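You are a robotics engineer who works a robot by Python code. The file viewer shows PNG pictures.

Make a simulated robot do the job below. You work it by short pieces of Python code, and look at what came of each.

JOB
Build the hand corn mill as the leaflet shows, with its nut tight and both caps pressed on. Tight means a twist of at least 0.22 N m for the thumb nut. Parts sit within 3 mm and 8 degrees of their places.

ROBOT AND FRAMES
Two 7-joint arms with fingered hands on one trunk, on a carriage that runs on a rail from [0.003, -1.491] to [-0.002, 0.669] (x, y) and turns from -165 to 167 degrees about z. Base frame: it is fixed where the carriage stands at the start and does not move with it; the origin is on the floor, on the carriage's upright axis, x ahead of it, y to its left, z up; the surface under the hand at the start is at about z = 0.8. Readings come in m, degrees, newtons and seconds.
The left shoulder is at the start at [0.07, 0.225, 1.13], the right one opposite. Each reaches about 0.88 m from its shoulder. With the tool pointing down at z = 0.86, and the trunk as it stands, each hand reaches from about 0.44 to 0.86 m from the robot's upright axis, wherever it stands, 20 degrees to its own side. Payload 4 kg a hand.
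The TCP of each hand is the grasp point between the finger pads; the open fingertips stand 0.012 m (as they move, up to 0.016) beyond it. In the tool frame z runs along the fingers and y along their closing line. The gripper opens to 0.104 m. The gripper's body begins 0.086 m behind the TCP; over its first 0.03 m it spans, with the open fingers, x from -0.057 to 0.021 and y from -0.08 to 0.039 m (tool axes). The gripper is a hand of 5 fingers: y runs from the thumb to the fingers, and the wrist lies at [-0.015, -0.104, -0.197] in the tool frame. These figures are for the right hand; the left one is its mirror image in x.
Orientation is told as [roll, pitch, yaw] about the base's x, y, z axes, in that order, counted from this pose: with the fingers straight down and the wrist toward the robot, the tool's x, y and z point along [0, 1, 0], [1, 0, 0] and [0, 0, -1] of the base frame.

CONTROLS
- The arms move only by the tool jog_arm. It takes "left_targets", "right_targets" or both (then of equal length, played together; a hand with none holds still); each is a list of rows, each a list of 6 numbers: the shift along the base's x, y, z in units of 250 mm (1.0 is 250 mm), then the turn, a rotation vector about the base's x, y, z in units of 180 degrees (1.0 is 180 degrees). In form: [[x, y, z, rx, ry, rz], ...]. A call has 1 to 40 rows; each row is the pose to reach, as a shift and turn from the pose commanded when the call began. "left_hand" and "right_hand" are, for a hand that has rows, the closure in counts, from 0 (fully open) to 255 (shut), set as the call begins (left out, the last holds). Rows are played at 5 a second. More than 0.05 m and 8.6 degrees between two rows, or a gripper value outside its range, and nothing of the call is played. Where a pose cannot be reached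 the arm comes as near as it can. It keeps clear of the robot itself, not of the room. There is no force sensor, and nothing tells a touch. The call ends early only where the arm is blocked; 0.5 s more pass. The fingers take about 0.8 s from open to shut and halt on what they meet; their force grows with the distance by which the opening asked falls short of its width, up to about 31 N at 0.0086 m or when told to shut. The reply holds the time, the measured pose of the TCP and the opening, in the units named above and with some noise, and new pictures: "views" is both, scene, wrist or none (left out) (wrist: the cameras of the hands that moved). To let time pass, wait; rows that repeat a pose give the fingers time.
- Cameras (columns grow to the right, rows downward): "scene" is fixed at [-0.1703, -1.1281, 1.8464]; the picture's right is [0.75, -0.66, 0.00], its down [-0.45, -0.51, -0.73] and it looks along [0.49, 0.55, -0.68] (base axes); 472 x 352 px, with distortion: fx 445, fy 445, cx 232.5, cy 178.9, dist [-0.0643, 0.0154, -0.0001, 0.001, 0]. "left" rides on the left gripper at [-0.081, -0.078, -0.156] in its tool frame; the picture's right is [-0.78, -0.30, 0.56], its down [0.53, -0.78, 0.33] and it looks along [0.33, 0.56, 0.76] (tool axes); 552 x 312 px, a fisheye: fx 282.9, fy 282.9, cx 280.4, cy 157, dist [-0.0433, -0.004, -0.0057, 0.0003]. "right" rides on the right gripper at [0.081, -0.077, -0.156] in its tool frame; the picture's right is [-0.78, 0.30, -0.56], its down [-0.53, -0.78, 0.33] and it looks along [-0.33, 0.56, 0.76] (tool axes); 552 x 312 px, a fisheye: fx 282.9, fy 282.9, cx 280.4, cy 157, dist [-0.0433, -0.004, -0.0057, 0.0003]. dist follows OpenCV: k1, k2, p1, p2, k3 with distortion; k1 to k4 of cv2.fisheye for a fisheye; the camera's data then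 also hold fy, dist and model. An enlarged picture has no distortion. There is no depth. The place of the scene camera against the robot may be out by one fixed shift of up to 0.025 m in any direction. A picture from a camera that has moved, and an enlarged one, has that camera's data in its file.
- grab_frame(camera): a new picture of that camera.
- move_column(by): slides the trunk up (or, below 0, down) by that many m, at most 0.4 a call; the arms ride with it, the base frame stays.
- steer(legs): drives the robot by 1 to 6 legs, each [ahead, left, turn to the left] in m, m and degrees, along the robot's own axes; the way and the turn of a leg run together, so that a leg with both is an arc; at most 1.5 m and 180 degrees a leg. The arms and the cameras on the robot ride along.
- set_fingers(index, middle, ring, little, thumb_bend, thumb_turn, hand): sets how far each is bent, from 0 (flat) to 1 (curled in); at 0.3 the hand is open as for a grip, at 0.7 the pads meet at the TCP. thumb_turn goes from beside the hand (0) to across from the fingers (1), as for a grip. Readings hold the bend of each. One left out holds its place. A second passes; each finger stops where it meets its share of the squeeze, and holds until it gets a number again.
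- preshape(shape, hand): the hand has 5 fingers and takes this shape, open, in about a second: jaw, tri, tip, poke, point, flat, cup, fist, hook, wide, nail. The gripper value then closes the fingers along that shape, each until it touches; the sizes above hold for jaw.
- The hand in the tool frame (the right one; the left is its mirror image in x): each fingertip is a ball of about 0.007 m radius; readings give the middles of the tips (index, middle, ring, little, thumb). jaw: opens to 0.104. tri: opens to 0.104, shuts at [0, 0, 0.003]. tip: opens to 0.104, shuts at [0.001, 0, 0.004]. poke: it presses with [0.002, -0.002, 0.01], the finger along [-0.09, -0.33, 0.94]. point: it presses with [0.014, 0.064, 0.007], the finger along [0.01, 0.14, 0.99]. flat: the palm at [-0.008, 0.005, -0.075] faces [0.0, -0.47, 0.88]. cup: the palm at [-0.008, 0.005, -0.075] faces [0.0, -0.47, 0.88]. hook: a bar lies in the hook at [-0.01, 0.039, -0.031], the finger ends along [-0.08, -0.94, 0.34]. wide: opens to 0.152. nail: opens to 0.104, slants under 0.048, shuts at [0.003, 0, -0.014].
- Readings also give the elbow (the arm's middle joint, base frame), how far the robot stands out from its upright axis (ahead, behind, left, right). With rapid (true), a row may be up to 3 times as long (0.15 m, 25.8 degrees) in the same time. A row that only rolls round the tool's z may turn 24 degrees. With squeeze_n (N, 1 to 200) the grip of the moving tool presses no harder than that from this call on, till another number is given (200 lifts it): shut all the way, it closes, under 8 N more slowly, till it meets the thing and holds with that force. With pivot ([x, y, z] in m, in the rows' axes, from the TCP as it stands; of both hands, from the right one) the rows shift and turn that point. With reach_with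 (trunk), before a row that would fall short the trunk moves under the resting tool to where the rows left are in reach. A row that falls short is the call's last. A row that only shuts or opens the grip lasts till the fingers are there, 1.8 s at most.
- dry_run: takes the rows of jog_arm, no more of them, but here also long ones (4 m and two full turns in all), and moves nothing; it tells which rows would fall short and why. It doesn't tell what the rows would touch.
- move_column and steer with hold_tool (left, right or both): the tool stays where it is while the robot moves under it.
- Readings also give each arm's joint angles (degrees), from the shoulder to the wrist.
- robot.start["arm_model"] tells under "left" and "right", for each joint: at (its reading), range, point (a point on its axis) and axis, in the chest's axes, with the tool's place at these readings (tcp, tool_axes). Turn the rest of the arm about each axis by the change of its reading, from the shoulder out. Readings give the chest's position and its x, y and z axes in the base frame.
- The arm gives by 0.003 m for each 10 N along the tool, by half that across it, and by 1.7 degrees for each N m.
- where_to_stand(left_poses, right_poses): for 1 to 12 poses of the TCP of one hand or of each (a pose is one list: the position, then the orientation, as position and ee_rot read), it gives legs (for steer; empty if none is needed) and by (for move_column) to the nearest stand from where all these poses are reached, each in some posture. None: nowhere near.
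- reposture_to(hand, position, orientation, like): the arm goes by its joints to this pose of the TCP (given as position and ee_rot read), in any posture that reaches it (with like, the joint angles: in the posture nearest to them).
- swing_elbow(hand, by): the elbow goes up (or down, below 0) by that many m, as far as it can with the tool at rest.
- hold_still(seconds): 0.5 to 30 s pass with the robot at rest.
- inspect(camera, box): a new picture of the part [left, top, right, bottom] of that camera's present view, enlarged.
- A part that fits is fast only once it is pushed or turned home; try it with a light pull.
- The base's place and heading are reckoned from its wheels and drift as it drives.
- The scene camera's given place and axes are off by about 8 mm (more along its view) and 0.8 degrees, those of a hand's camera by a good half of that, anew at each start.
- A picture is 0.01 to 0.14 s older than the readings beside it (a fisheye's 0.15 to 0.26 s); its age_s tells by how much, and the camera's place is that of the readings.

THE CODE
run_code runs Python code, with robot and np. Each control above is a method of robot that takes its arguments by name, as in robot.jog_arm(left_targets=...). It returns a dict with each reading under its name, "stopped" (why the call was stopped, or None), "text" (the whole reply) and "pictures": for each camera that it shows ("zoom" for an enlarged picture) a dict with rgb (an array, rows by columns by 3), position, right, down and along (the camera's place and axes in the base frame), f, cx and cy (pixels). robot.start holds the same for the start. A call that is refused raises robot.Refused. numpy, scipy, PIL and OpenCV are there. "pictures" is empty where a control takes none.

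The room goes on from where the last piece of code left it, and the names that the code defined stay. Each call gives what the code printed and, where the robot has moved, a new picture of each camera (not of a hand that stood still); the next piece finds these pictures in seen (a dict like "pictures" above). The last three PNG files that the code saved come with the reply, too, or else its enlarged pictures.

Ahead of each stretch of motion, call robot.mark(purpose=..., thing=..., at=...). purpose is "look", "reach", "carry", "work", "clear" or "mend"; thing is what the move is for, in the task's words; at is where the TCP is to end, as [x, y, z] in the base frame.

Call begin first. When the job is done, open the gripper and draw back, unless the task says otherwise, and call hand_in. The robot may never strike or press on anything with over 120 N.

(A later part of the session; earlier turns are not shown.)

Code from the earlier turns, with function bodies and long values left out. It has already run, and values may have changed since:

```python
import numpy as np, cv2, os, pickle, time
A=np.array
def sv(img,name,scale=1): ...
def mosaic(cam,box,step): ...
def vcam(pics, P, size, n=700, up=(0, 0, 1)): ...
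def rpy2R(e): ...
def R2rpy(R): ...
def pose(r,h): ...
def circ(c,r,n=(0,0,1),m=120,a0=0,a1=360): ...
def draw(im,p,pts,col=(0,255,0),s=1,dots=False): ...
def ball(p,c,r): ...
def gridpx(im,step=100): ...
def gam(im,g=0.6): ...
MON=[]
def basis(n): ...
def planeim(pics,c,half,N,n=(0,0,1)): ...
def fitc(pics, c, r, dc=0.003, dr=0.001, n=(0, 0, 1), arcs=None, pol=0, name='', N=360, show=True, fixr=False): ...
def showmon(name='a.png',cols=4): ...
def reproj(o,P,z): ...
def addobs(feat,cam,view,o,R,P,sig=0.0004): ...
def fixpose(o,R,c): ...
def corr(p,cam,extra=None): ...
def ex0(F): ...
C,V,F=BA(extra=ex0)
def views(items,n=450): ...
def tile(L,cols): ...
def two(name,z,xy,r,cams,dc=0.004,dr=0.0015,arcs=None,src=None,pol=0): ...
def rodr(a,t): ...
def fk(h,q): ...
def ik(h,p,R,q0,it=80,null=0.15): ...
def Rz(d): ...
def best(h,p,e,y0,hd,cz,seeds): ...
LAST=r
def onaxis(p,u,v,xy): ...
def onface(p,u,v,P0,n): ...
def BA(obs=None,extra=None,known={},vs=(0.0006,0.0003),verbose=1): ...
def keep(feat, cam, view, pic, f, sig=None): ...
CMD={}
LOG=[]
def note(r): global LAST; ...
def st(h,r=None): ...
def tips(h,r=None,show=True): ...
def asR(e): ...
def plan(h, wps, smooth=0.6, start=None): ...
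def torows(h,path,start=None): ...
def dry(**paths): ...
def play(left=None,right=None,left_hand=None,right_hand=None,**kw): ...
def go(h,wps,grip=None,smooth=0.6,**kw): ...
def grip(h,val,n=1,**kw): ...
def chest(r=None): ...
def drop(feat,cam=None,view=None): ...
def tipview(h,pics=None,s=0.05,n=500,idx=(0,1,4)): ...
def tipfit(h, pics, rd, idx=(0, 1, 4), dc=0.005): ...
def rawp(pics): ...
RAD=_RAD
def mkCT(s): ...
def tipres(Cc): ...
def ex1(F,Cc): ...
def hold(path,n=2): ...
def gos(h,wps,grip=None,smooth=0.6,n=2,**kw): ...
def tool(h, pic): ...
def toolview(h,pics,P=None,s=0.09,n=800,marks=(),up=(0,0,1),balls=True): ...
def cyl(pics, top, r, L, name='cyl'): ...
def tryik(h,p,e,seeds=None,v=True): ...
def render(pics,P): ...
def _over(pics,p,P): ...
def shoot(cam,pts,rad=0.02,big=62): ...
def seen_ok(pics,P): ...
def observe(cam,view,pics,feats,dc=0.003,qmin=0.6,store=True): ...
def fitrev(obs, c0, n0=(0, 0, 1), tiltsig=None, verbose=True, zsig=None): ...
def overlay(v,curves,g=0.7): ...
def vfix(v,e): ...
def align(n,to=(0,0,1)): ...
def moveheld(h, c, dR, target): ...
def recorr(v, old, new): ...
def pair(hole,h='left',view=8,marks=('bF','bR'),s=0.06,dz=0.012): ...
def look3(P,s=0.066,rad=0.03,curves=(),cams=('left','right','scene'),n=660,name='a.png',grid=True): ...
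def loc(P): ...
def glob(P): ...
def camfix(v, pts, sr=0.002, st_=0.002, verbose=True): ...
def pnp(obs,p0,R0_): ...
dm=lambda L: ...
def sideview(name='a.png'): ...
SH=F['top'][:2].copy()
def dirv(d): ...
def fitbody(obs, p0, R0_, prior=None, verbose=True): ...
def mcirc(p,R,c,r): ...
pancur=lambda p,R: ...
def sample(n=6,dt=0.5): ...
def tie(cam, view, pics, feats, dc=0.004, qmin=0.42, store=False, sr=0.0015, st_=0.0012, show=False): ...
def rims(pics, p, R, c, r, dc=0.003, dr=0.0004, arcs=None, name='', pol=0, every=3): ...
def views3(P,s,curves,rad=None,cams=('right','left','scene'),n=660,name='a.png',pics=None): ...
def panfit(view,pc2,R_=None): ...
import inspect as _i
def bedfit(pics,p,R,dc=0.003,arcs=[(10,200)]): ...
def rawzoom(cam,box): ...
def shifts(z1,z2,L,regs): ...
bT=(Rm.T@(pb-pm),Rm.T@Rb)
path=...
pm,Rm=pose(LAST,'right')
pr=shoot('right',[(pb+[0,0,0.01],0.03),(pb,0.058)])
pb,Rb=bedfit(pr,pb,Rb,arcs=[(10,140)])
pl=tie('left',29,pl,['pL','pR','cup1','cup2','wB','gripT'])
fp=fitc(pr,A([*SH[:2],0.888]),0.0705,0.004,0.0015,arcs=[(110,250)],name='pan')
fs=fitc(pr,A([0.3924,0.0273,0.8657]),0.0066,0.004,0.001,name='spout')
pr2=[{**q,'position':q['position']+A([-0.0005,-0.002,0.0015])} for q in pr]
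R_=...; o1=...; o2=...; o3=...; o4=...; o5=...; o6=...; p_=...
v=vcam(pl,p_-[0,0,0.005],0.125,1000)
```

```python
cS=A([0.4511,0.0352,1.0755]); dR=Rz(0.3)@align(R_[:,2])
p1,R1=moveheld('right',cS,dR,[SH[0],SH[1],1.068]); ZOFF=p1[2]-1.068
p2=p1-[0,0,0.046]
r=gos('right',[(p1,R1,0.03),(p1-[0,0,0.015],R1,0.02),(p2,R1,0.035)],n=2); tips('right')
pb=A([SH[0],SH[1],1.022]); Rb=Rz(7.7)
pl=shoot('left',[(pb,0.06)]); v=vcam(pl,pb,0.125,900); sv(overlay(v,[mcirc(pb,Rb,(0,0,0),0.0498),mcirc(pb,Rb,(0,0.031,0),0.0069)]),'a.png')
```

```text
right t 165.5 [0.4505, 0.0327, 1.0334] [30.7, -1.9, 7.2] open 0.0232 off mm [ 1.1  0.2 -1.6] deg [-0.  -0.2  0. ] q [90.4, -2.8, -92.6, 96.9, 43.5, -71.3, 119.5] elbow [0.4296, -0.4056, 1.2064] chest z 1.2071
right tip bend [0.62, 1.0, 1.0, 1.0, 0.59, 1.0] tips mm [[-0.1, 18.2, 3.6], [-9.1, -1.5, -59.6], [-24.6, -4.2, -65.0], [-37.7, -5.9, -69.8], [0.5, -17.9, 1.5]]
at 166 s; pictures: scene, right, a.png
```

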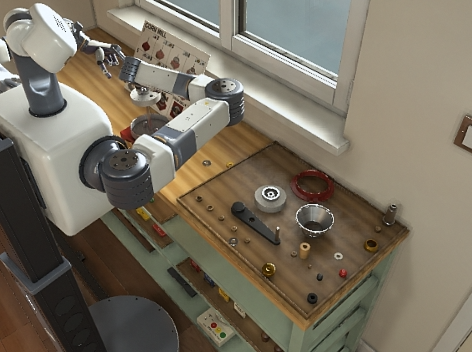

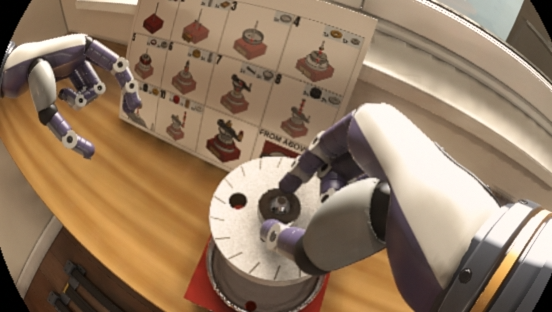

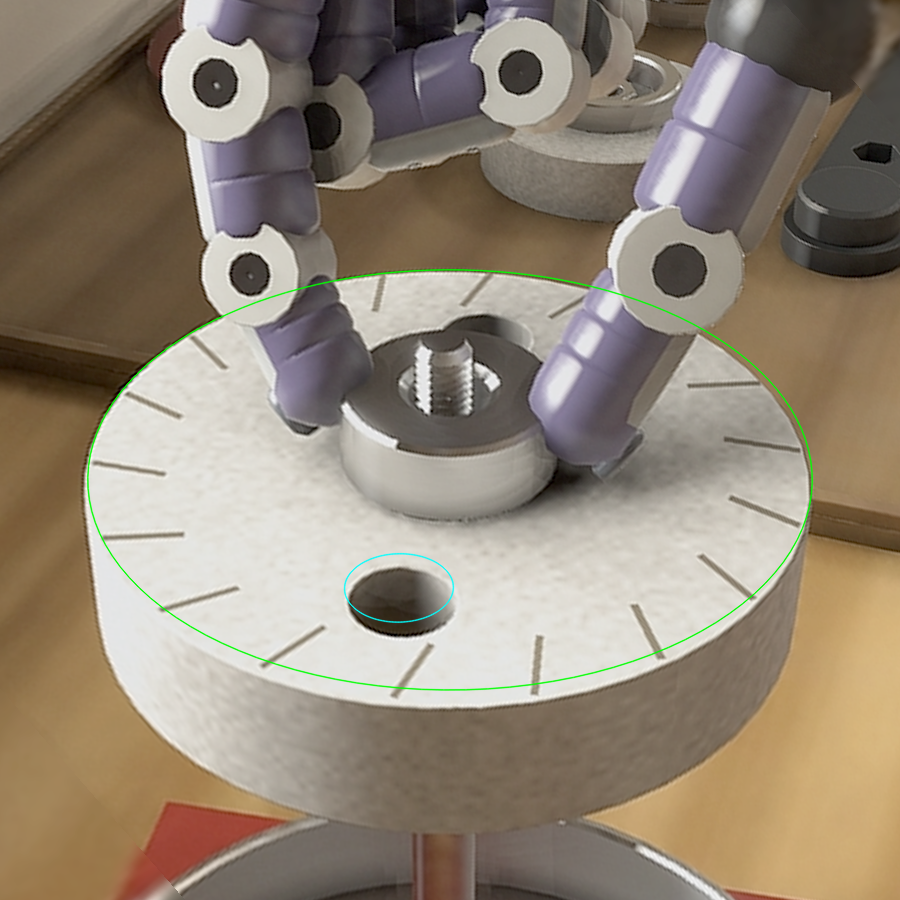

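```python
def bedfit2(pr,pl,p_,R_,its=2,dc=0.003):
    for it in range(its):
        MON.clear(); o=[]
        if pl is not None:
            f1,o1,_=rims(pl,p_,R_,(0,0,0),0.0498,dc,0.0003,arcs=[(20,160),(215,240),(300,330)],name='topL',every=2)
            f2,o2,m2=rims(pl,p_,R_,(0,0.031,0),0.0069,dc,0.0002,name='holeL',every=4); o+=o1+o2
        f4,o4,_=rims(pr,p_,R_,(0,0,0),0.0498,dc,0.0004,arcs=[(10,170)],name='topR',every=2)
        f5,o5,_=rims(pr,p_,R_,(0,0.031,0),0.0069,dc,0.0003,name='holeR',every=4)
        f6,o6,_=rims(pr,p_,R_,(0,0,0.0115),0.015,dc,0.0002,arcs=[(30,150)],name='hubR',every=4)
        p_,R_=fitbody(o+o4+o5+o6,p_,R_,prior=10.); dc=0.002
    return p_,R_
pr=shoot('right',[(pb+[0,0,0.01],0.03),(pb,0.058)])
p_,R_=bedfit2(pr,None,pb,Rb); p_,R_=bedfit2(pr,pl,p_,R_); showmon('b.png')
v=vcam(pr,pb+[0,0,0.012],0.045,700); sv(gam(v['rgb']),'a.png')
```

```text
p [0.4483 0.0337 1.0213] rpy [ 0.5 -0.3  9.4] axis [-0.003 -0.009  1.   ] sd [0.3 0.3 0.9] [0.5 0.5 0.3] res 0.06
p [0.4483 0.0336 1.0213] rpy [ 0.5 -0.3  9.4] axis [-0.004 -0.009  1.   ] sd [0.3 0.3 0.9] [0.4 0.5 0.3] res 0.06
p [0.4494 0.0345 1.0196] rpy [-0.3 -0.4  8.5] axis [-0.008  0.003  1.   ] sd [0.2 0.1 0.1] [0.2 0.3 0.5] res 0.27
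p [0.4497 0.0345 1.0188] rpy [ 0.6 -0.2  9.7] axis [-0.003 -0.011  1.   ] sd [0.2 0.1 0.2] [0.3 0.3 0.3] res 0.29
at 166 s; pictures: b.png, a.png
```

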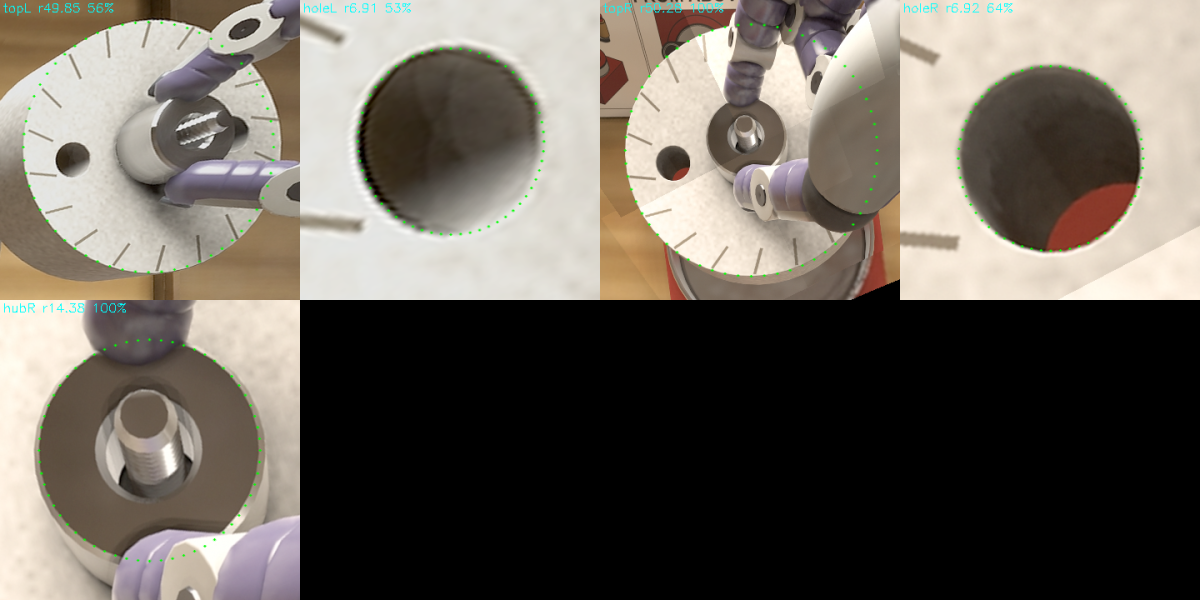

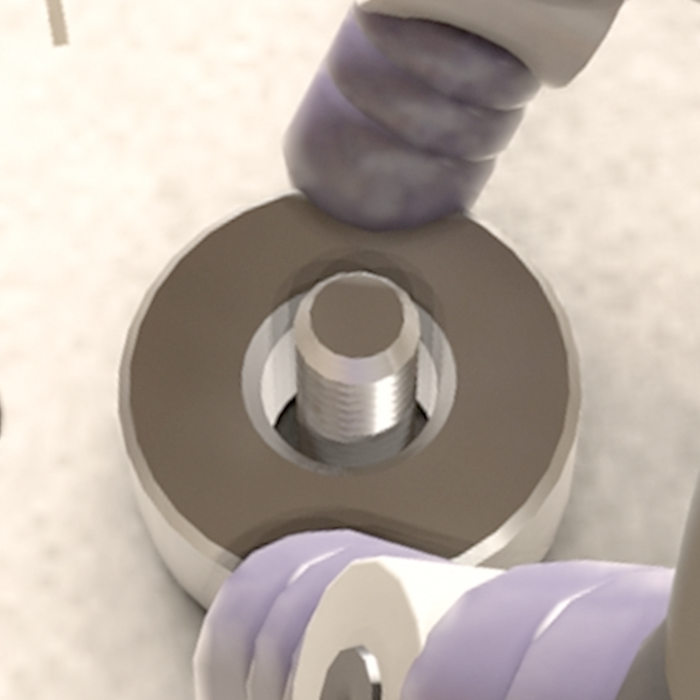

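```python
cS=A([SH[0]-0.0006,SH[1],1.0205])
p1,R1=moveheld('right',cS,Rz(-1.6),[SH[0],SH[1],0.917]); p0=CMD['right'][0]
r=gos('right',[(p0+(p1-p0)*0.3,None,0.03),(p1,R1,0.06)],n=3); tips('right')
pb=A([SH[0],SH[1],0.917]); Rb=Rz(7.7)
pl=shoot('left',[(pb,0.06),(F['top'],0.012),(F['cup1'],0.012),(F['cup2'],0.012),(F['wB'],0.02)]); pl=tie('left',30,pl,['top','cup1','cup2','wB'])
pr=shoot('right',[(pb+[0,0,0.01],0.03),(pb,0.058)])
p_,R_=bedfit2(pr,None,pb,Rb); p_,R_=bedfit2(pr,pl,p_,R_); showmon('b.png')
v=vcam(pl,pb-[0,0,0.01],0.16,900); sv(overlay(v,[mcirc(p_,R_,(0,0,0),0.0498),mcirc(p_,R_,(0,0.031,0),0.0069),circ(F['pL'],0.005)]),'a.png')
```

```text
CHECK: time: 169.2
left_position: [0.4523, 0.2202, 1.0193]
left_ee_rot: [-39.9, 0.1, 0.1]
left_opening: 0.0517
left_shape: tri
left_bend: [0.5, 0.5, 0.95, 0.96, 0.5, 1.0]
left_fingertips: [[-0.0095, 0.0332, 0.0033], [0.0083, 0.0334, 0.0041], [0.0254, -0.0076, -0.0568], [0.0357, -0.0082, -0.0625], [-0.0002, -0.0336, 0.0032]]
left_joint angles: [56.0, 86.3, -61.4, 87.4, 134.5, -53.9, -11.2]
left_elbow: [0.0294, 0.301, 1.1917]
right_position: [0.4577, 0.0302, 0.9355]
right_ee_rot: [31.1, -2.1, 5.1]
right_opening: 0.0035
right_shape: tip
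right_bend: [0.73, 0.97, 1.0, 1.0, 0.78, 1.0]
right_fingertips: [[0
right t 169.2 [0.4577, 0.0302, 0.9355] [31.1, -2.1, 5.1] open 0.0035 off mm [ 7.7 -2.3  4. ] deg [ 0.4 -0.3 -0.5] q [73.0, -2.7, -93.1, 92.9, 26.7, -71.2, 117.6] elbow [0.4176, -0.406, 1.1053] chest z 1.2068
right tip bend [0.73, 0.97, 1.0, 1.0, 0.78, 1.0] tips mm [[3.5, 0.6, -0.3], [-9.1, 1.4, -53.6], [-25.2, -4.9, -64.9], [-35.5, -5.7, -69.8], [-6.2, 9.3, -3.9]]
left 30 {'top': (-2.1, 1.0, 0.81), 'cup1': (-1.8, 1.8, 0.66), 'cup2': (-1.9, 2.1, 0.53), 'wB': (1.7, 3.4, 0.5)}
camfix deg [-0.01  0.08 -0.01] mm [ 2.2 -1.6 -0.7] res [0.4 0.2 0.3 3.6]
p [0.4478 0.0351 0.914 ] rpy [12.3 -0.9  1.2] axis [-0.01  -0.214  0.977] sd [0.7 0.6 1.9] [1.2 0.8 0.6] res [ 0.4  0.1 -0.2 -0.1 -0.   0.1 -0.3  0.1  0.8  2.  -0.1 -0.3 -0.3 -0.4 -0.4 -0.1 -0.4 -0.4 -1.4 -1.2 -0.4  0.2 -0.3 -0.2  0.   0.1]
p [0.448  0.0357 0.9117] rpy [14.3 -1.9  0.1] axis [-0.032 -0.247  0.969] sd [0.5 0.5 1.5] [1.  1.  0.6] res [ 0.2  0.  -0.1 -0.2 -0.   0.3  0.1  0.6 -0.1 -0.   0.8 -0.5 -0.4 -0.5 -0.4 -0.2 -0.2 -0.3 -0.3 -0.3 -0.2 -0.2 -0.3 -0.3  0.1 -0.  -0.1  0.1]
p [0.4482 0.0356 0.9116] rpy [16.8 -1.8  3.7] axis [-0.011 -0.291  0.957] sd [0.3 0.1 0.3] [0.4 0.5 0.6] res 0.58
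p [0.4476 0.0358 0.9115] rpy [16.9 -1.5  2.6] axis [-0.012 -0.292  0.956] sd [0.2 0.1 0.2] [0.2 0.3 0.6] res 0.36
at 169 s; pictures: scene, right, b.png, a.png
```

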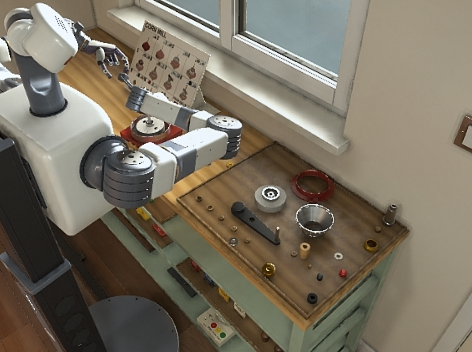

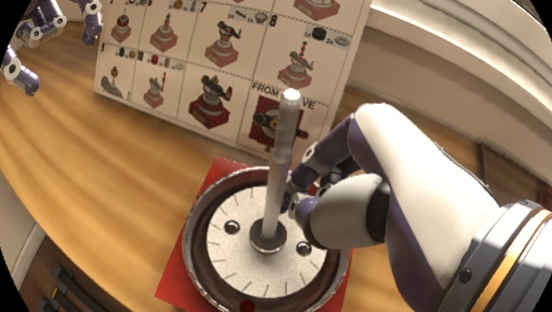

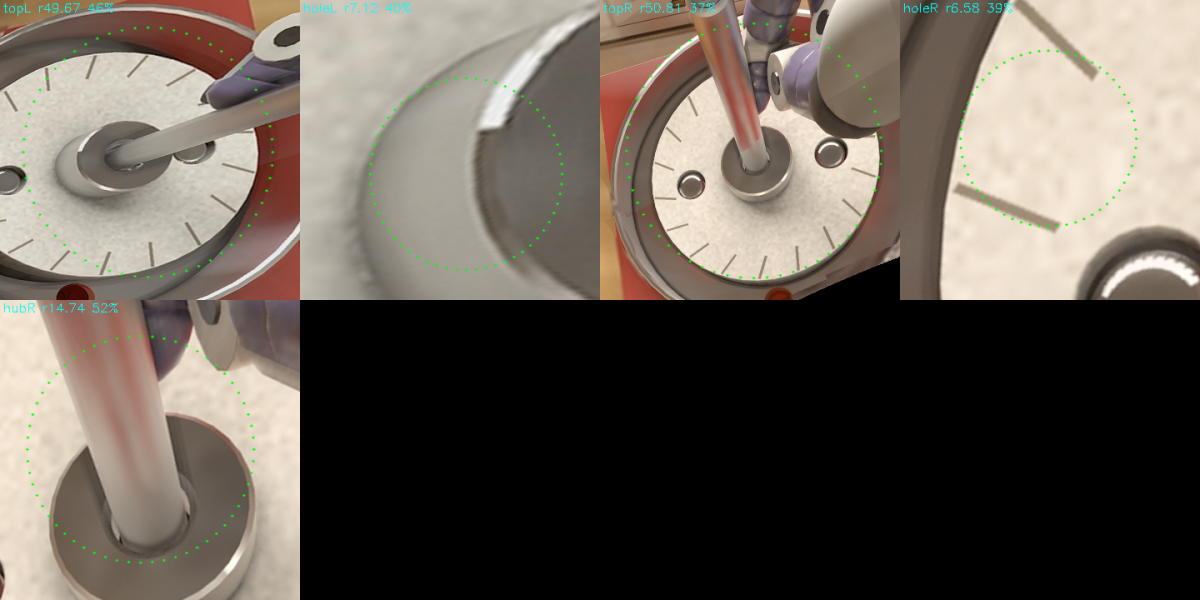

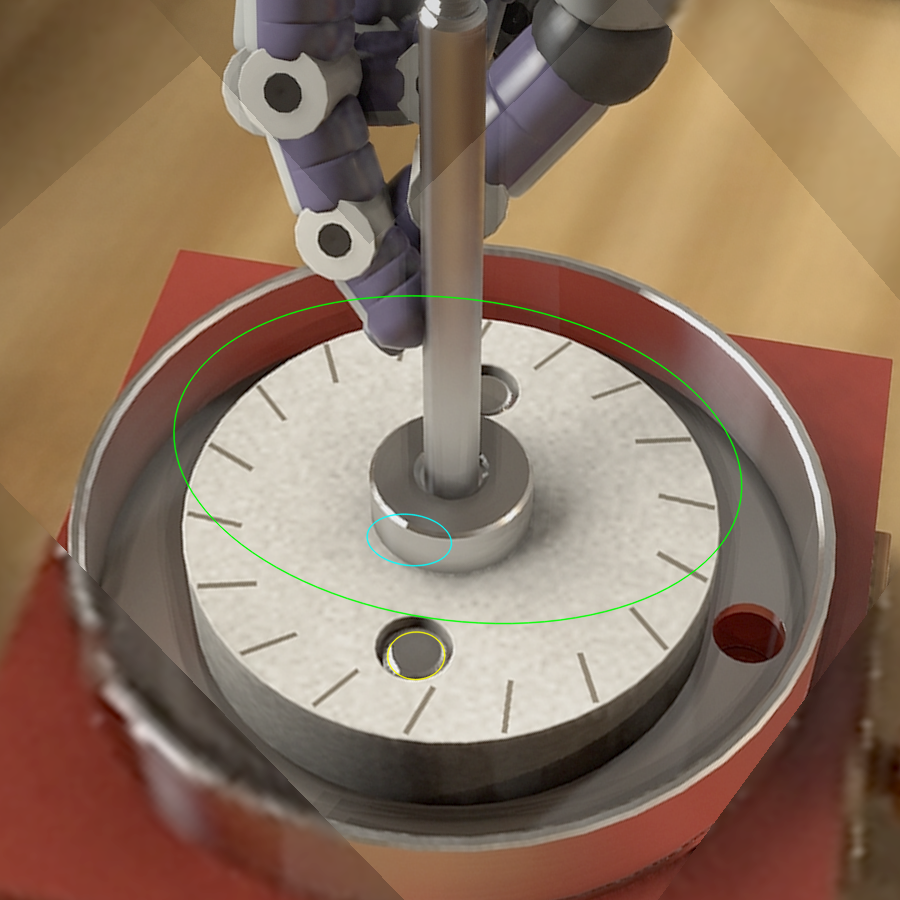

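```python
robot.mark(purpose='clear',thing='bed stone',at=[0.46,-0.06,0.96])
R1=CMD['right'][1]
r=gos('right',[((0.456,0.020,0.937),None,0.04),((0.458,-0.005,0.945),None,0.06),((0.46,-0.06,0.96),None,0.12)],grip=130,squeeze_n=200,n=3); tips('right')
pb=A([SH[0],SH[1],0.888]); Rb=Rz(7.7)
pl=shoot('left',[(pb,0.08),(F['top'],0.012),(F['cup1'],0.012),(F['cup2'],0.012),(F['wB'],0.02),(F['wA'],0.02)])
observe('left',31,pl,['top','cup1','cup2','wB','wA','pL','pR'],store=False); MON.clear()
pl=tie('left',31,pl,['top','cup1','cup2','wB','pL','pR'])
pr=shoot('right',[(pb,0.08),(F['top'],0.012)]); pr=tie('right',32,pr,['top','pL','pR'])
p_,R_=bedfit2(pr,pl,pb,Rb); showmon('b.png')
v=vcam(pl,pb-[0,0,0.01],0.16,900); sv(overlay(v,[mcirc(p_,R_,(0,0,0),0.0498),mcirc(p_,R_,(0,0,-0.022),0.0498),circ(F['pL'],0.005)]),'a.png')
```

```text
right t 171.9 [0.4581, -0.0607, 0.9608] [30.8, -1.8, 5.6] open 0.0517 off mm [-1.9 -0.7  0.8] deg [ 0. -0.  0.] q [73.7, 12.7, -90.8, 110.3, 28.3, -73.6, 116.0] elbow [0.4268, -0.4977, 1.1157] chest z 1.211
right tip bend [0.5, 0.93, 0.95, 0.96, 0.5, 1.0] tips mm [[-0.2, 32.7, 4.2], [-9.8, -3.9, -47.3], [-25.1, -6.8, -55.7], [-36.3, -7.9, -61.6], [-0.1, -33.4, 3.2]]
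left 31 {'top': (-0.4, 2.5, 0.89), 'cup1': (0.4, 2.8, 0.64), 'cup2': (0.4, 3.1, 0.58), 'wB': (-0.5, 2.9, 0.55), 'wA': (-0.8, 2.7, 0.38), 'pL': (0.0, 1.6, 0.36), 'pR': (-2.5, 0.3, 0.29)}
left 31 {'top': (-0.4, 2.5, 0.9), 'cup1': (0.4, 2.8, 0.67), 'cup2': (0.4, 3.1, 0.57), 'wB': (-0.4, 2.9, 0.59), 'pL': (-0.1, 3.0, 0.41), 'pR': (-2.5, 0.3, 0.31)}
camfix deg [0.02 0.05 0.01] mm [-0.1 -0.6  1. ] res [0.1 0.1 0.  0.1]
right 32 {'top': (-0.6, -0.5, 0.94), 'pL': (0.2, -1.2, 0.37), 'pR': (-1.5, 0.2, 0.42)}
camfix deg [0. 0. 0.] mm [0.3 0.  0.3] res [0.]
p [0.4501 0.0351 0.8878] rpy [0.1 0.  7.5] axis [ 0.001 -0.001  1.   ] sd [0.1 0.1 0.1] [0.2 0.2 0.2] res 0.1
p [0.45   0.0351 0.8878] rpy [ 0.1 -0.   7.6] axis [-0.    -0.001  1.   ] sd [0.1 0.1 0.1] [0.2 0.2 0.2] res 0.09
at 172 s; pictures: scene, right, b.png, a.png
```

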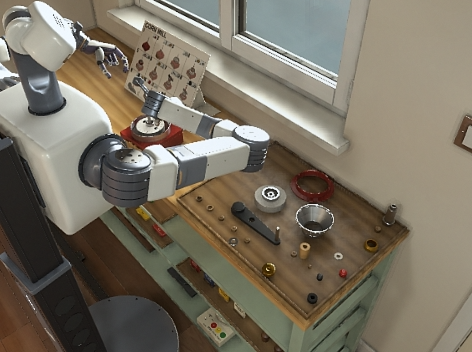

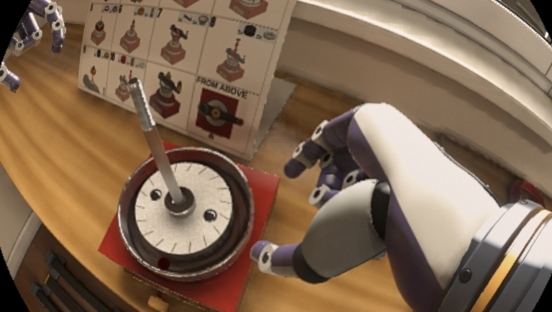

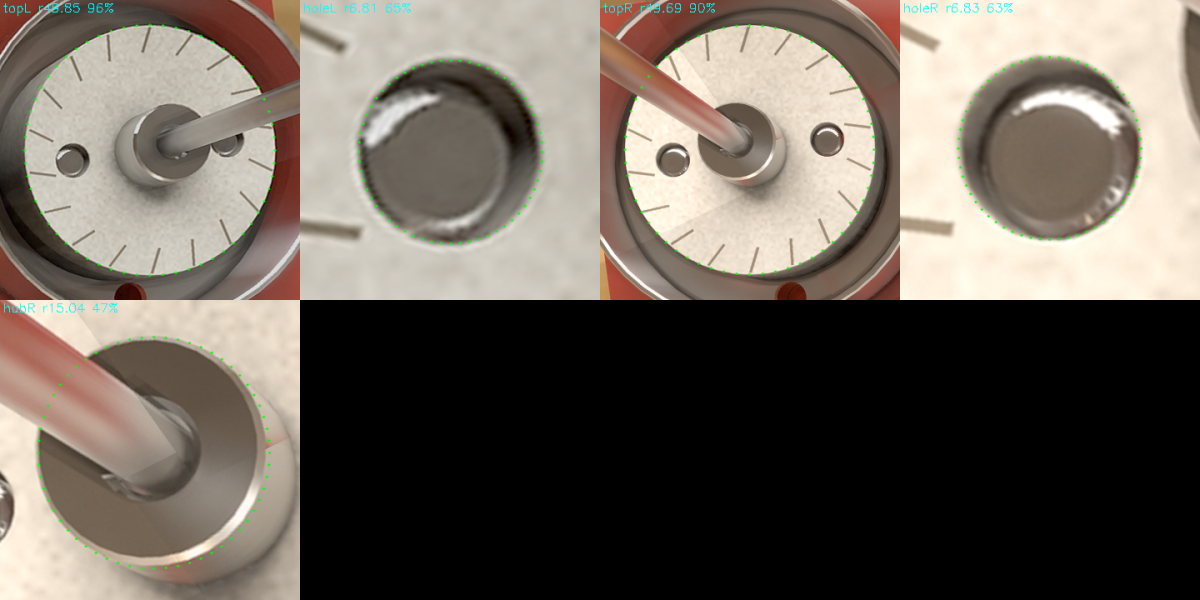

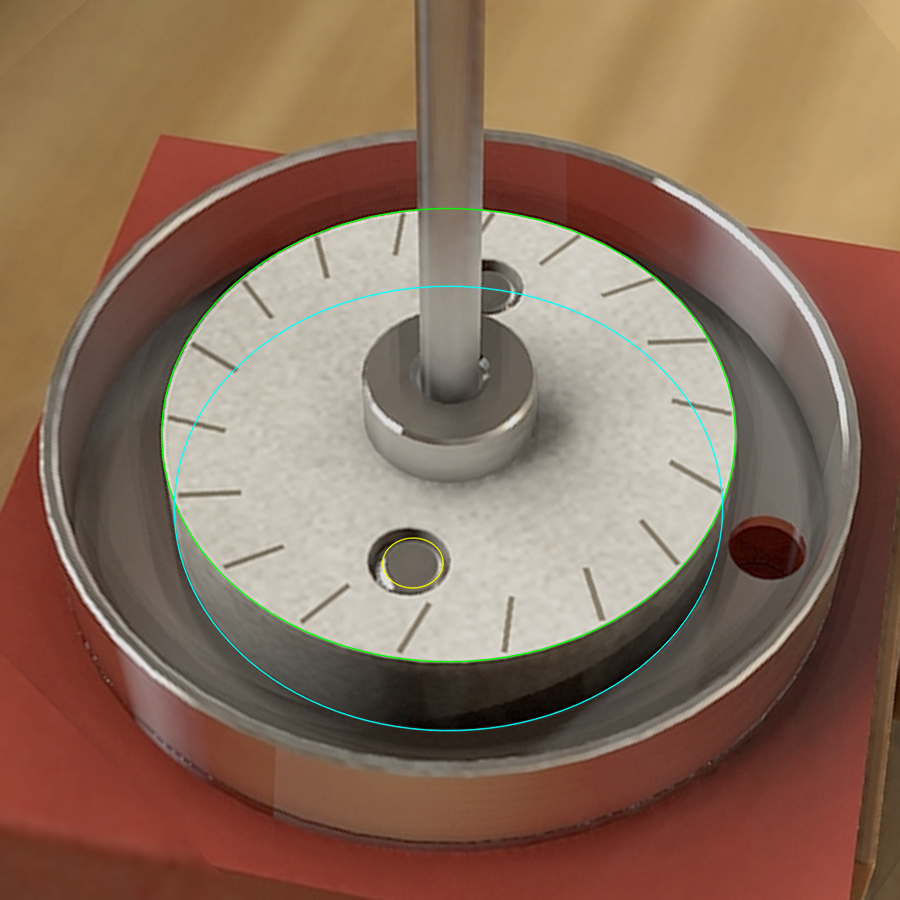

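```python
F['bedS']=A([0.4500,0.0351,0.8878]); RAD['bedS']=0.0498
F['bedSL']=F['bedS']+Rz(7.6)@A([0,0.031,0]); F['bedSR']=F['bedS']-Rz(7.6)@A([0,0.031,0]); RAD['bedSL']=RAD['bedSR']=0.0068
for L in LOG:
    for h in ('left','right'):
        if L[h+'_shape']=='nail': print(L['time'],h,L[h+'_position'],L[h+'_ee_rot'],L[h+'_opening'],L[h+'_bend'],(A(L[h+'_fingertips'])[[0,4]]*1000).round(1).tolist())
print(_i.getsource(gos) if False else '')
wB=F['wB']
for psi in (0,10):
    path=plan('right',[(wB+[0,0,0.06],(0,0,psi),0.2),(wB+[0,0,0.0],None,0.1),(wB+[0,0,0.1],None,0.1),((SH[0],SH[1],1.06),(0,0,psi+25),0.2),((SH[0],SH[1],0.99),None,0.1)])
    dry(right=path)
pr=shoot('right',[(wB,0.03)]); pl=shoot('left',[(wB,0.03)]); ps=shoot('scene',[(wB,0.03)])
sv(np.hstack([gam(vcam(p,wB,0.08,500)['rgb']) for p in (pl,ps)]),'a.png')
```

```text
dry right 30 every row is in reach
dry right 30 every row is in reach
at 172 s; pictures: scene, a.png
```

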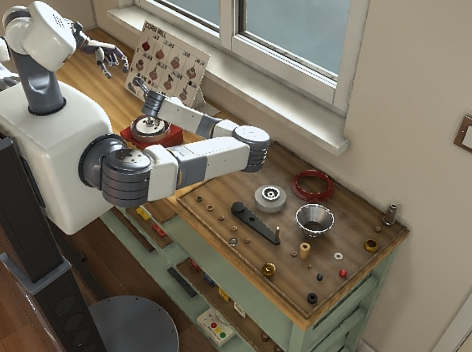

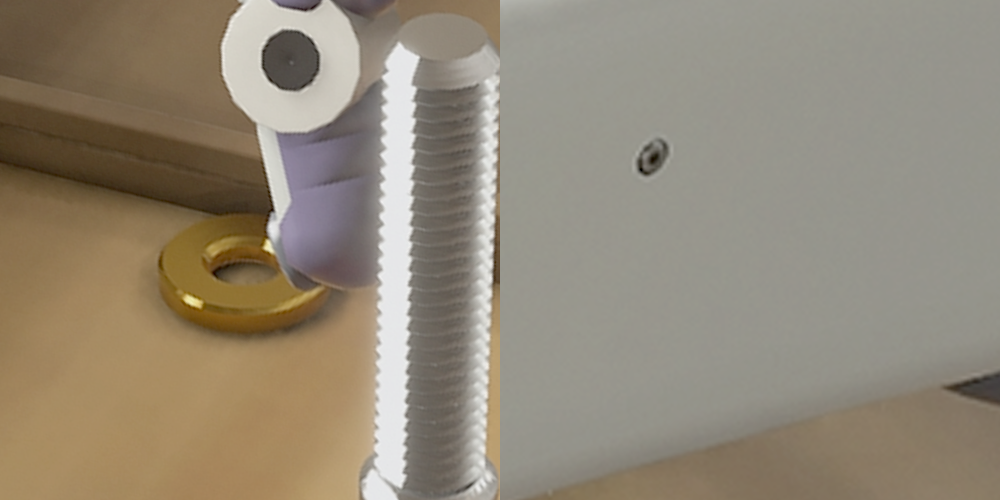

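```python
robot.mark(purpose='reach',thing='brass washer',at=[wB[0],wB[1],0.80])
note(robot.preshape(shape='nail',hand='right')); tips('right')
r=gos('right',[((0.54,-0.19,0.90),(10,0,2),0.18),((wB[0],wB[1],0.835),(0,0,0),0.12)],grip=160,n=3); T=tips('right')
pr=shoot('right',[(wB,0.03),(A(LAST['right_position'])+[0,0,0.01],0.04),(F['wA'],0.02)])
o=observe('right',33,pr,['wB','wA'],store=False); showmon('b.png')
p,R=pose(LAST,'right'); print('tips base',(p+T[[0,4]]@R.T).round(4))
v=vcam(pr,wB+[0,0,0.02],0.11,900); sv(overlay(v,[ball(v,p+R@T[0],0.007),ball(v,p+R@T[4],0.007)]),'c.png')
pl=shoot('left',[(wB+[0,0,0.025],0.045)]); v=vcam(pl,wB+[0,0,0.025],0.1,900); sv(overlay(v,[ball(v,p+R@T[0],0.007),ball(v,p+R@T[4],0.007)]),'a.png')
```

```text
right nail bend [0.3, 0.93, 0.95, 0.96, 0.3, 0.97] tips mm [[0.3, 58.3, 2.0], [-9.8, -3.9, -47.3], [-25.1, -6.8, -55.7], [-36.3, -7.9, -61.6], [-0.4, -58.4, 2.0]]
right t 175.9 [0.5833, -0.2426, 0.8351] [0.2, 0.2, -0.1] open 0.0385 off mm [-0.5  1.7  0.1] deg [ 0.2  0.2 -0.1] q [75.9, 23.0, -102.4, 94.8, 36.5, -73.0, 94.8] elbow [0.4224, -0.5624, 1.1276] chest z 1.2095
right nail bend [0.65, 0.93, 0.95, 0.96, 0.44, 1.0] tips mm [[2.7, 26.4, -13.8], [-9.2, -2.9, -48.5], [-24.1, -7.5, -55.5], [-37.0, -7.3, -62.5], [0.5, -27.5, -15.6]]
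right 33 {'wB': (-1.1, -0.5, 0.88), 'wA': (-1.5, -0.4, 0.72)}
tips base [[ 0.6098 -0.24    0.8488]
 [ 0.5559 -0.2421  0.8508]]
at 176 s; pictures: scene, right, b.png, c.png, a.png
```

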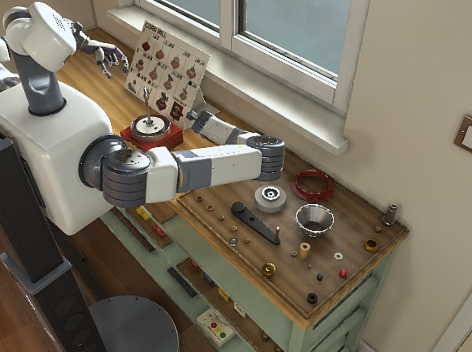

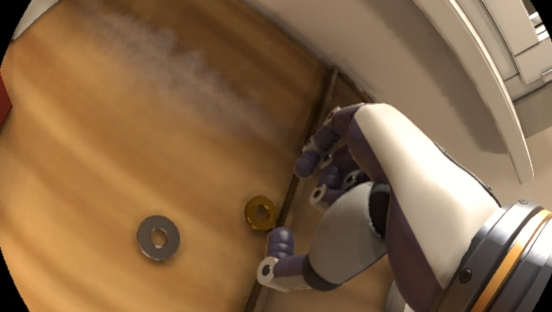

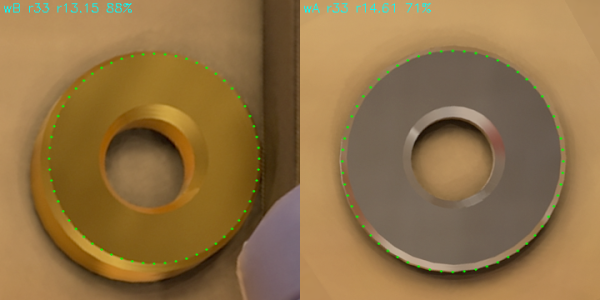

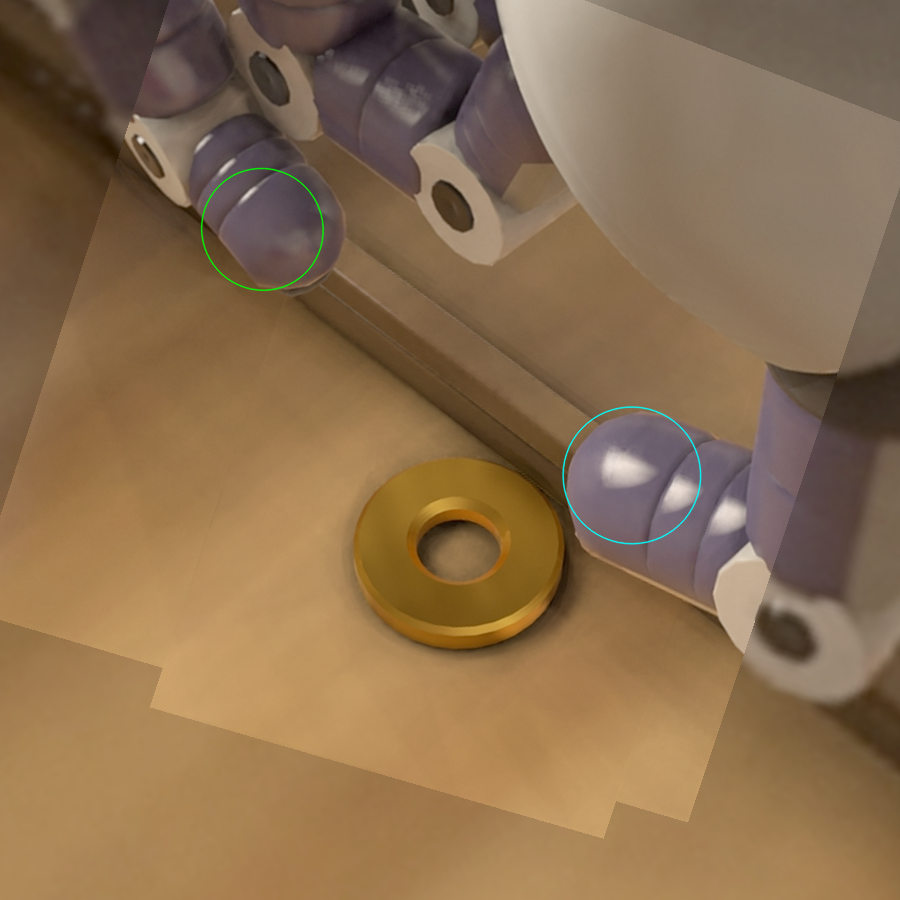

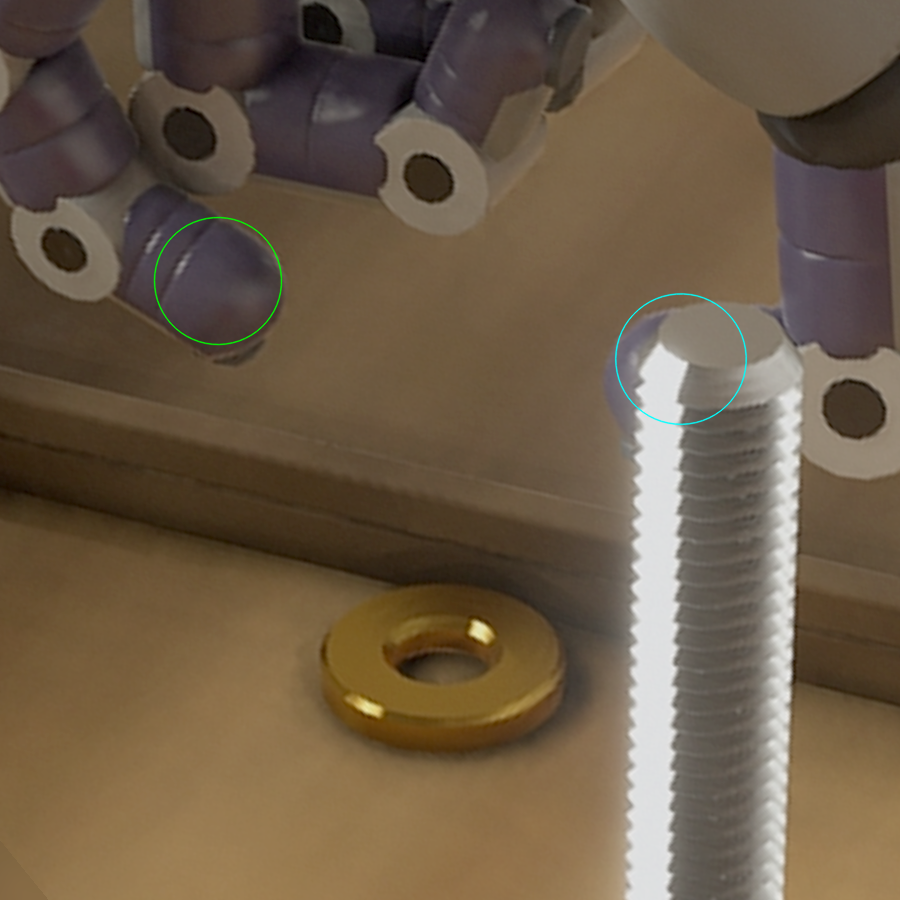

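```python
p0,R1=CMD['right']; p1=p0+[0.0,-0.0035,-0.039]
r=gos('right',[(p1+[0,0,0.008],R1,0.06),(p1,R1,0.02)],n=3); T=tips('right')
pr=shoot('right',[(wB,0.035),(F['wA'],0.02)])
o=observe('right',34,pr,['wB','wA'],store=False); MON.clear()
p,R=pose(LAST,'right'); print('tips base',(p+T[[0,4]]@R.T).round(4))
v=vcam(pr,wB+[0,0,0.004],0.08,900); sv(overlay(v,[ball(v,p+R@T[0],0.007),ball(v,p+R@T[4],0.007)]),'c.png')
pl=shoot('left',[(wB+[0,0,0.01],0.045)]); v=vcam(pl,wB+[0,0,0.01],0.1,900); sv(overlay(v,[ball(v,p+R@T[0],0.007),ball(v,p+R@T[4],0.007)]),'a.png')
```

```text
right t 178.2 [0.5849, -0.2478, 0.7954] [0.2, 0.2, -0.1] open 0.0385 off mm [ 1.1  0.  -0.6] deg [ 0.2  0.2 -0.1] q [72.8, 22.2, -104.4, 91.1, 33.3, -69.4, 96.2] elbow [0.4219, -0.5558, 1.1095] chest z 1.2081
right nail bend [0.65, 0.93, 0.95, 0.96, 0.44, 1.0] tips mm [[2.7, 26.4, -13.8], [-9.2, -2.9, -48.5], [-24.1, -7.5, -55.5], [-37.0, -7.3, -62.5], [0.5, -27.5, -15.6]]
right 34 {'wB': (-0.3, -0.6, 0.88), 'wA': (-0.8, -0.5, 0.7)}
tips base [[ 0.6114 -0.2452  0.8091]
 [ 0.5575 -0.2473  0.8111]]
at 178 s; pictures: scene, right, c.png, a.png
```

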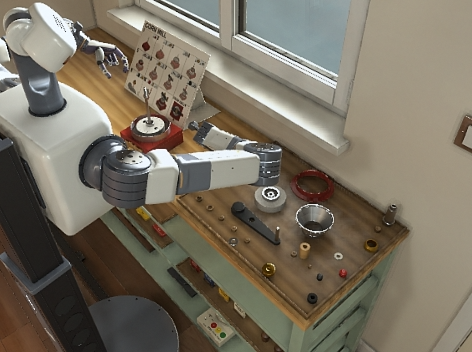

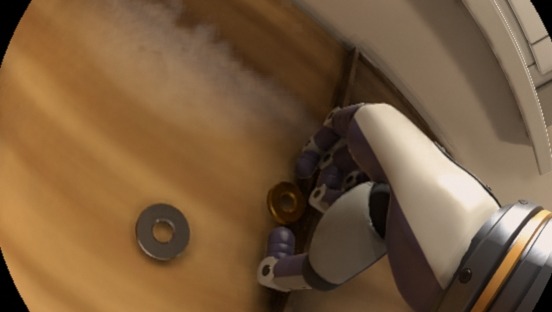

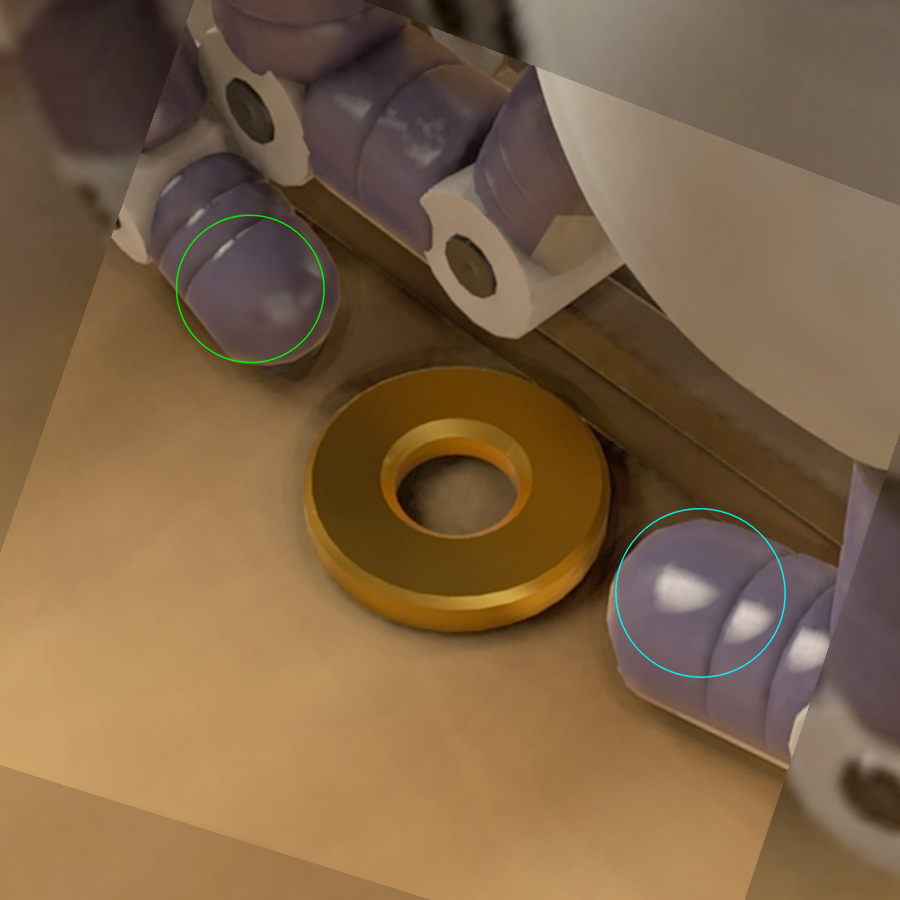

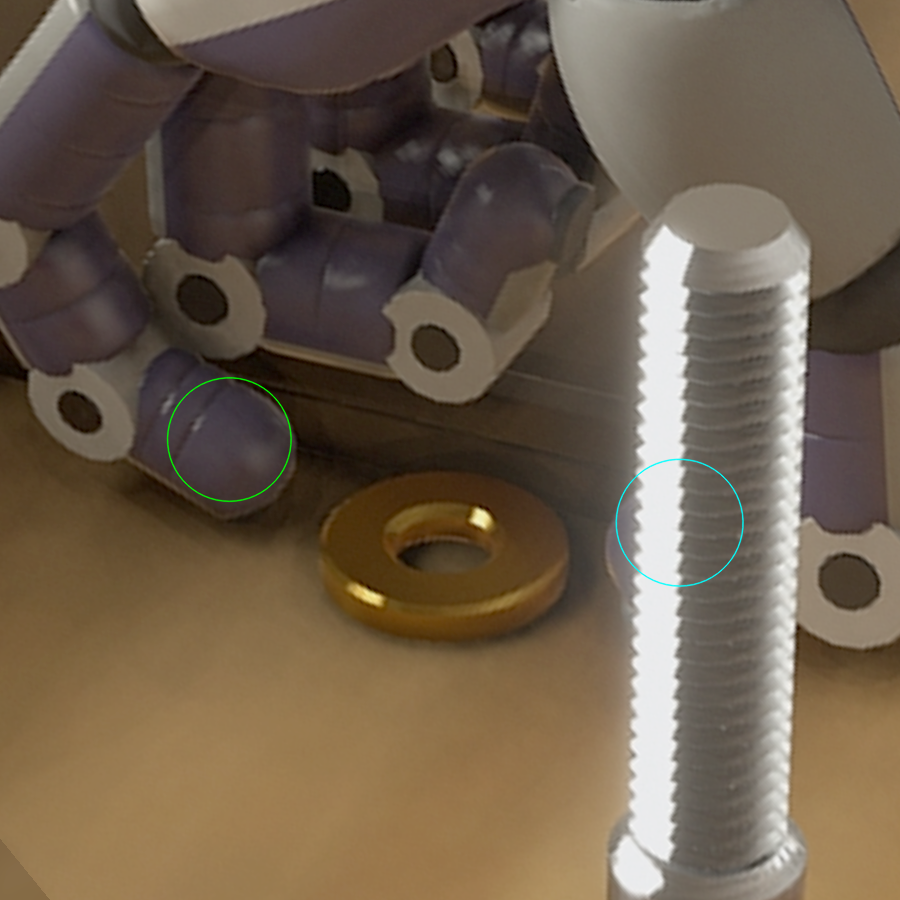

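```python
p0,R1=CMD['right']; p1=p0+[-0.0005,0.0005,-0.0014]
play(right=[(p1,R1)]*2); tips('right')
grip('right',255,5,squeeze_n=5)
pr=shoot('right',[(wB,0.035)]); v=vcam(pr,wB+[0,0,0.004],0.08,700); a1=gam(v['rgb'])
pl=shoot('left',[(wB+[0,0,0.01],0.045)]); v=vcam(pl,wB+[0,0,0.01],0.08,700); sv(np.hstack([a1,gam(v['rgb'])]),'a.png')
```

```text
right t 178.8 [0.5835, -0.2458, 0.794] [0.2, 0.2, -0.1] open 0.0385 off mm [ 0.2  1.5 -0.6] deg [ 0.2  0.2 -0.1] q [72.6, 22.1, -104.4, 91.1, 33.1, -69.4, 96.3] elbow [0.4219, -0.5558, 1.1095] chest z 1.2081
right nail bend [0.65, 0.93, 0.95, 0.96, 0.44, 1.0] tips mm [[2.7, 26.4, -13.8], [-9.2, -2.9, -48.5], [-24.1, -7.5, -55.5], [-37.0, -7.3, -62.5], [0.5, -27.5, -15.6]]
right t 180.7 [0.5823, -0.2454, 0.7949] [0.2, 0.1, -0.1] open 0.0206 off mm [-1.   1.9  0.3] deg [ 0.2  0.1 -0.1] q [72.7, 22.1, -104.4, 91.2, 33.1, -69.5, 96.3] elbow [0.4219, -0.5558, 1.1095] chest z 1.2081
right nail bend [0.72, 0.99, 1.0, 1.0, 0.5, 1.0] tips mm [[3.0, 17.1, -13.3], [-9.2, -3.1, -54.9], [-25.0, -6.8, -62.9], [-35.8, -7.4, -68.3], [3.1, -20.1, -13.5]]
at 181 s; pictures: scene, right, a.png
```

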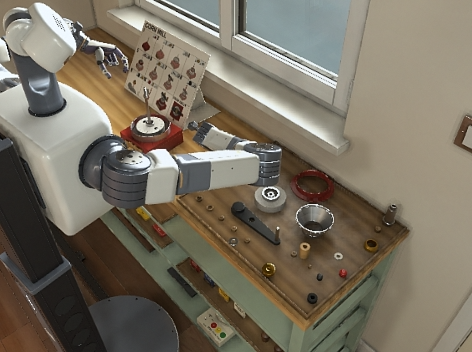

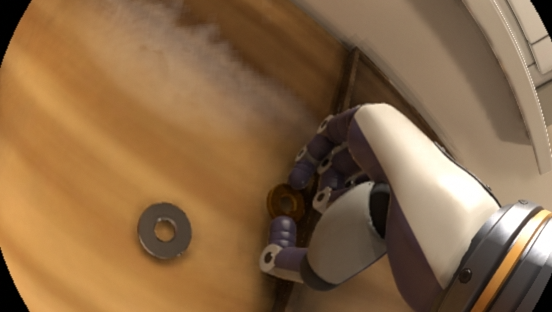

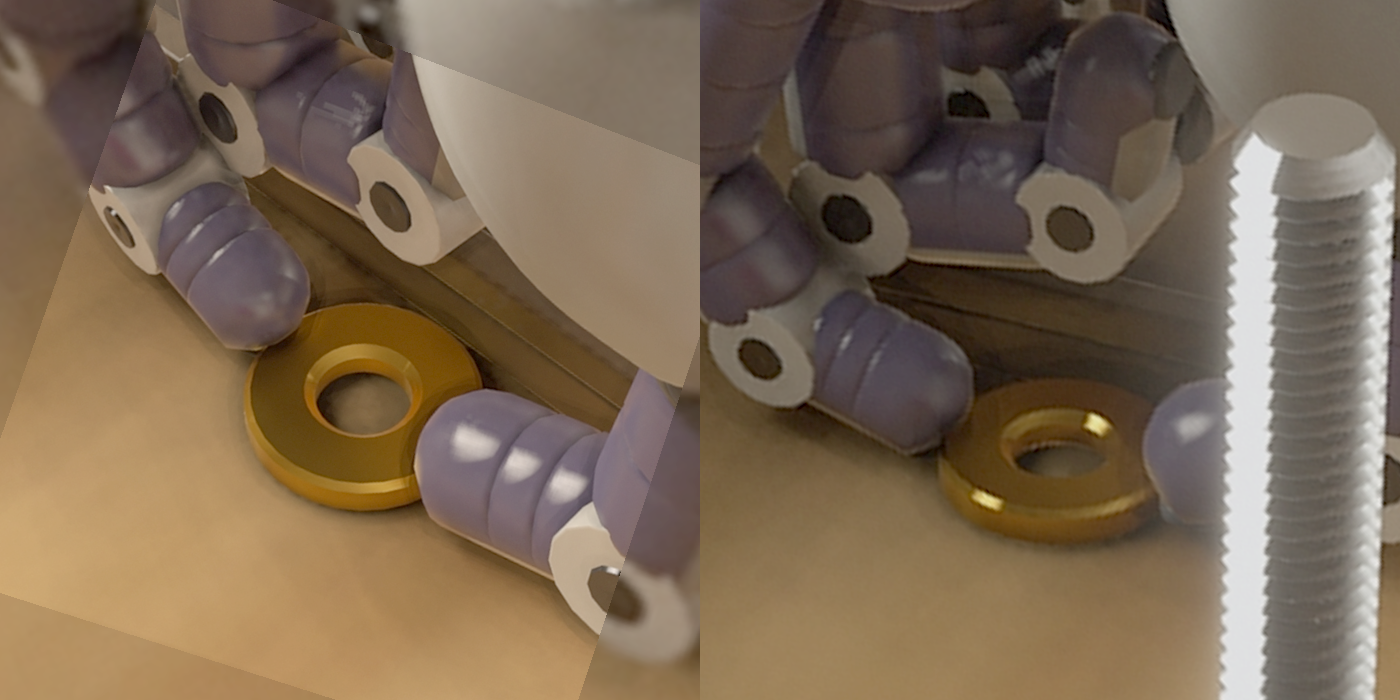

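```python
robot.mark(purpose='carry',thing='brass washer',at=[SH[0],SH[1],0.99])
p0,R1=CMD['right']
play(right=[(p0+[0,0,0.008*k],R1) for k in (0.5,1.2,2.2,3.2,4.2,5,5,5)]); T=tips('right')
c0=wB+[0,0,0.04]
pr=shoot('right',[(c0,0.03)]); v=vcam(pr,c0,0.06,700); a1=gam(v['rgb'])
pl=shoot('left',[(c0,0.04)]); v=vcam(pl,c0,0.06,700); sv(np.hstack([a1,gam(v['rgb'])]),'a.png')
```

```text
right t 182.5 [0.583, -0.2481, 0.8359] [0.2, 0.2, -0.1] open 0.0202 off mm [-0.3 -0.8  1.3] deg [ 0.2  0.2 -0.1] q [76.8, 23.8, -103.1, 95.8, 37.0, -72.7, 95.1] elbow [0.4256, -0.5664, 1.131] chest z 1.2067
right nail bend [0.72, 1.0, 1.0, 1.0, 0.5, 1.0] tips mm [[3.0, 17.1, -13.3], [-9.6, -1.4, -58.3], [-25.3, -5.4, -64.4], [-37.3, -6.3, -69.4], [3.4, -19.3, -14.7]]
at 182 s; pictures: scene, right, a.png
```

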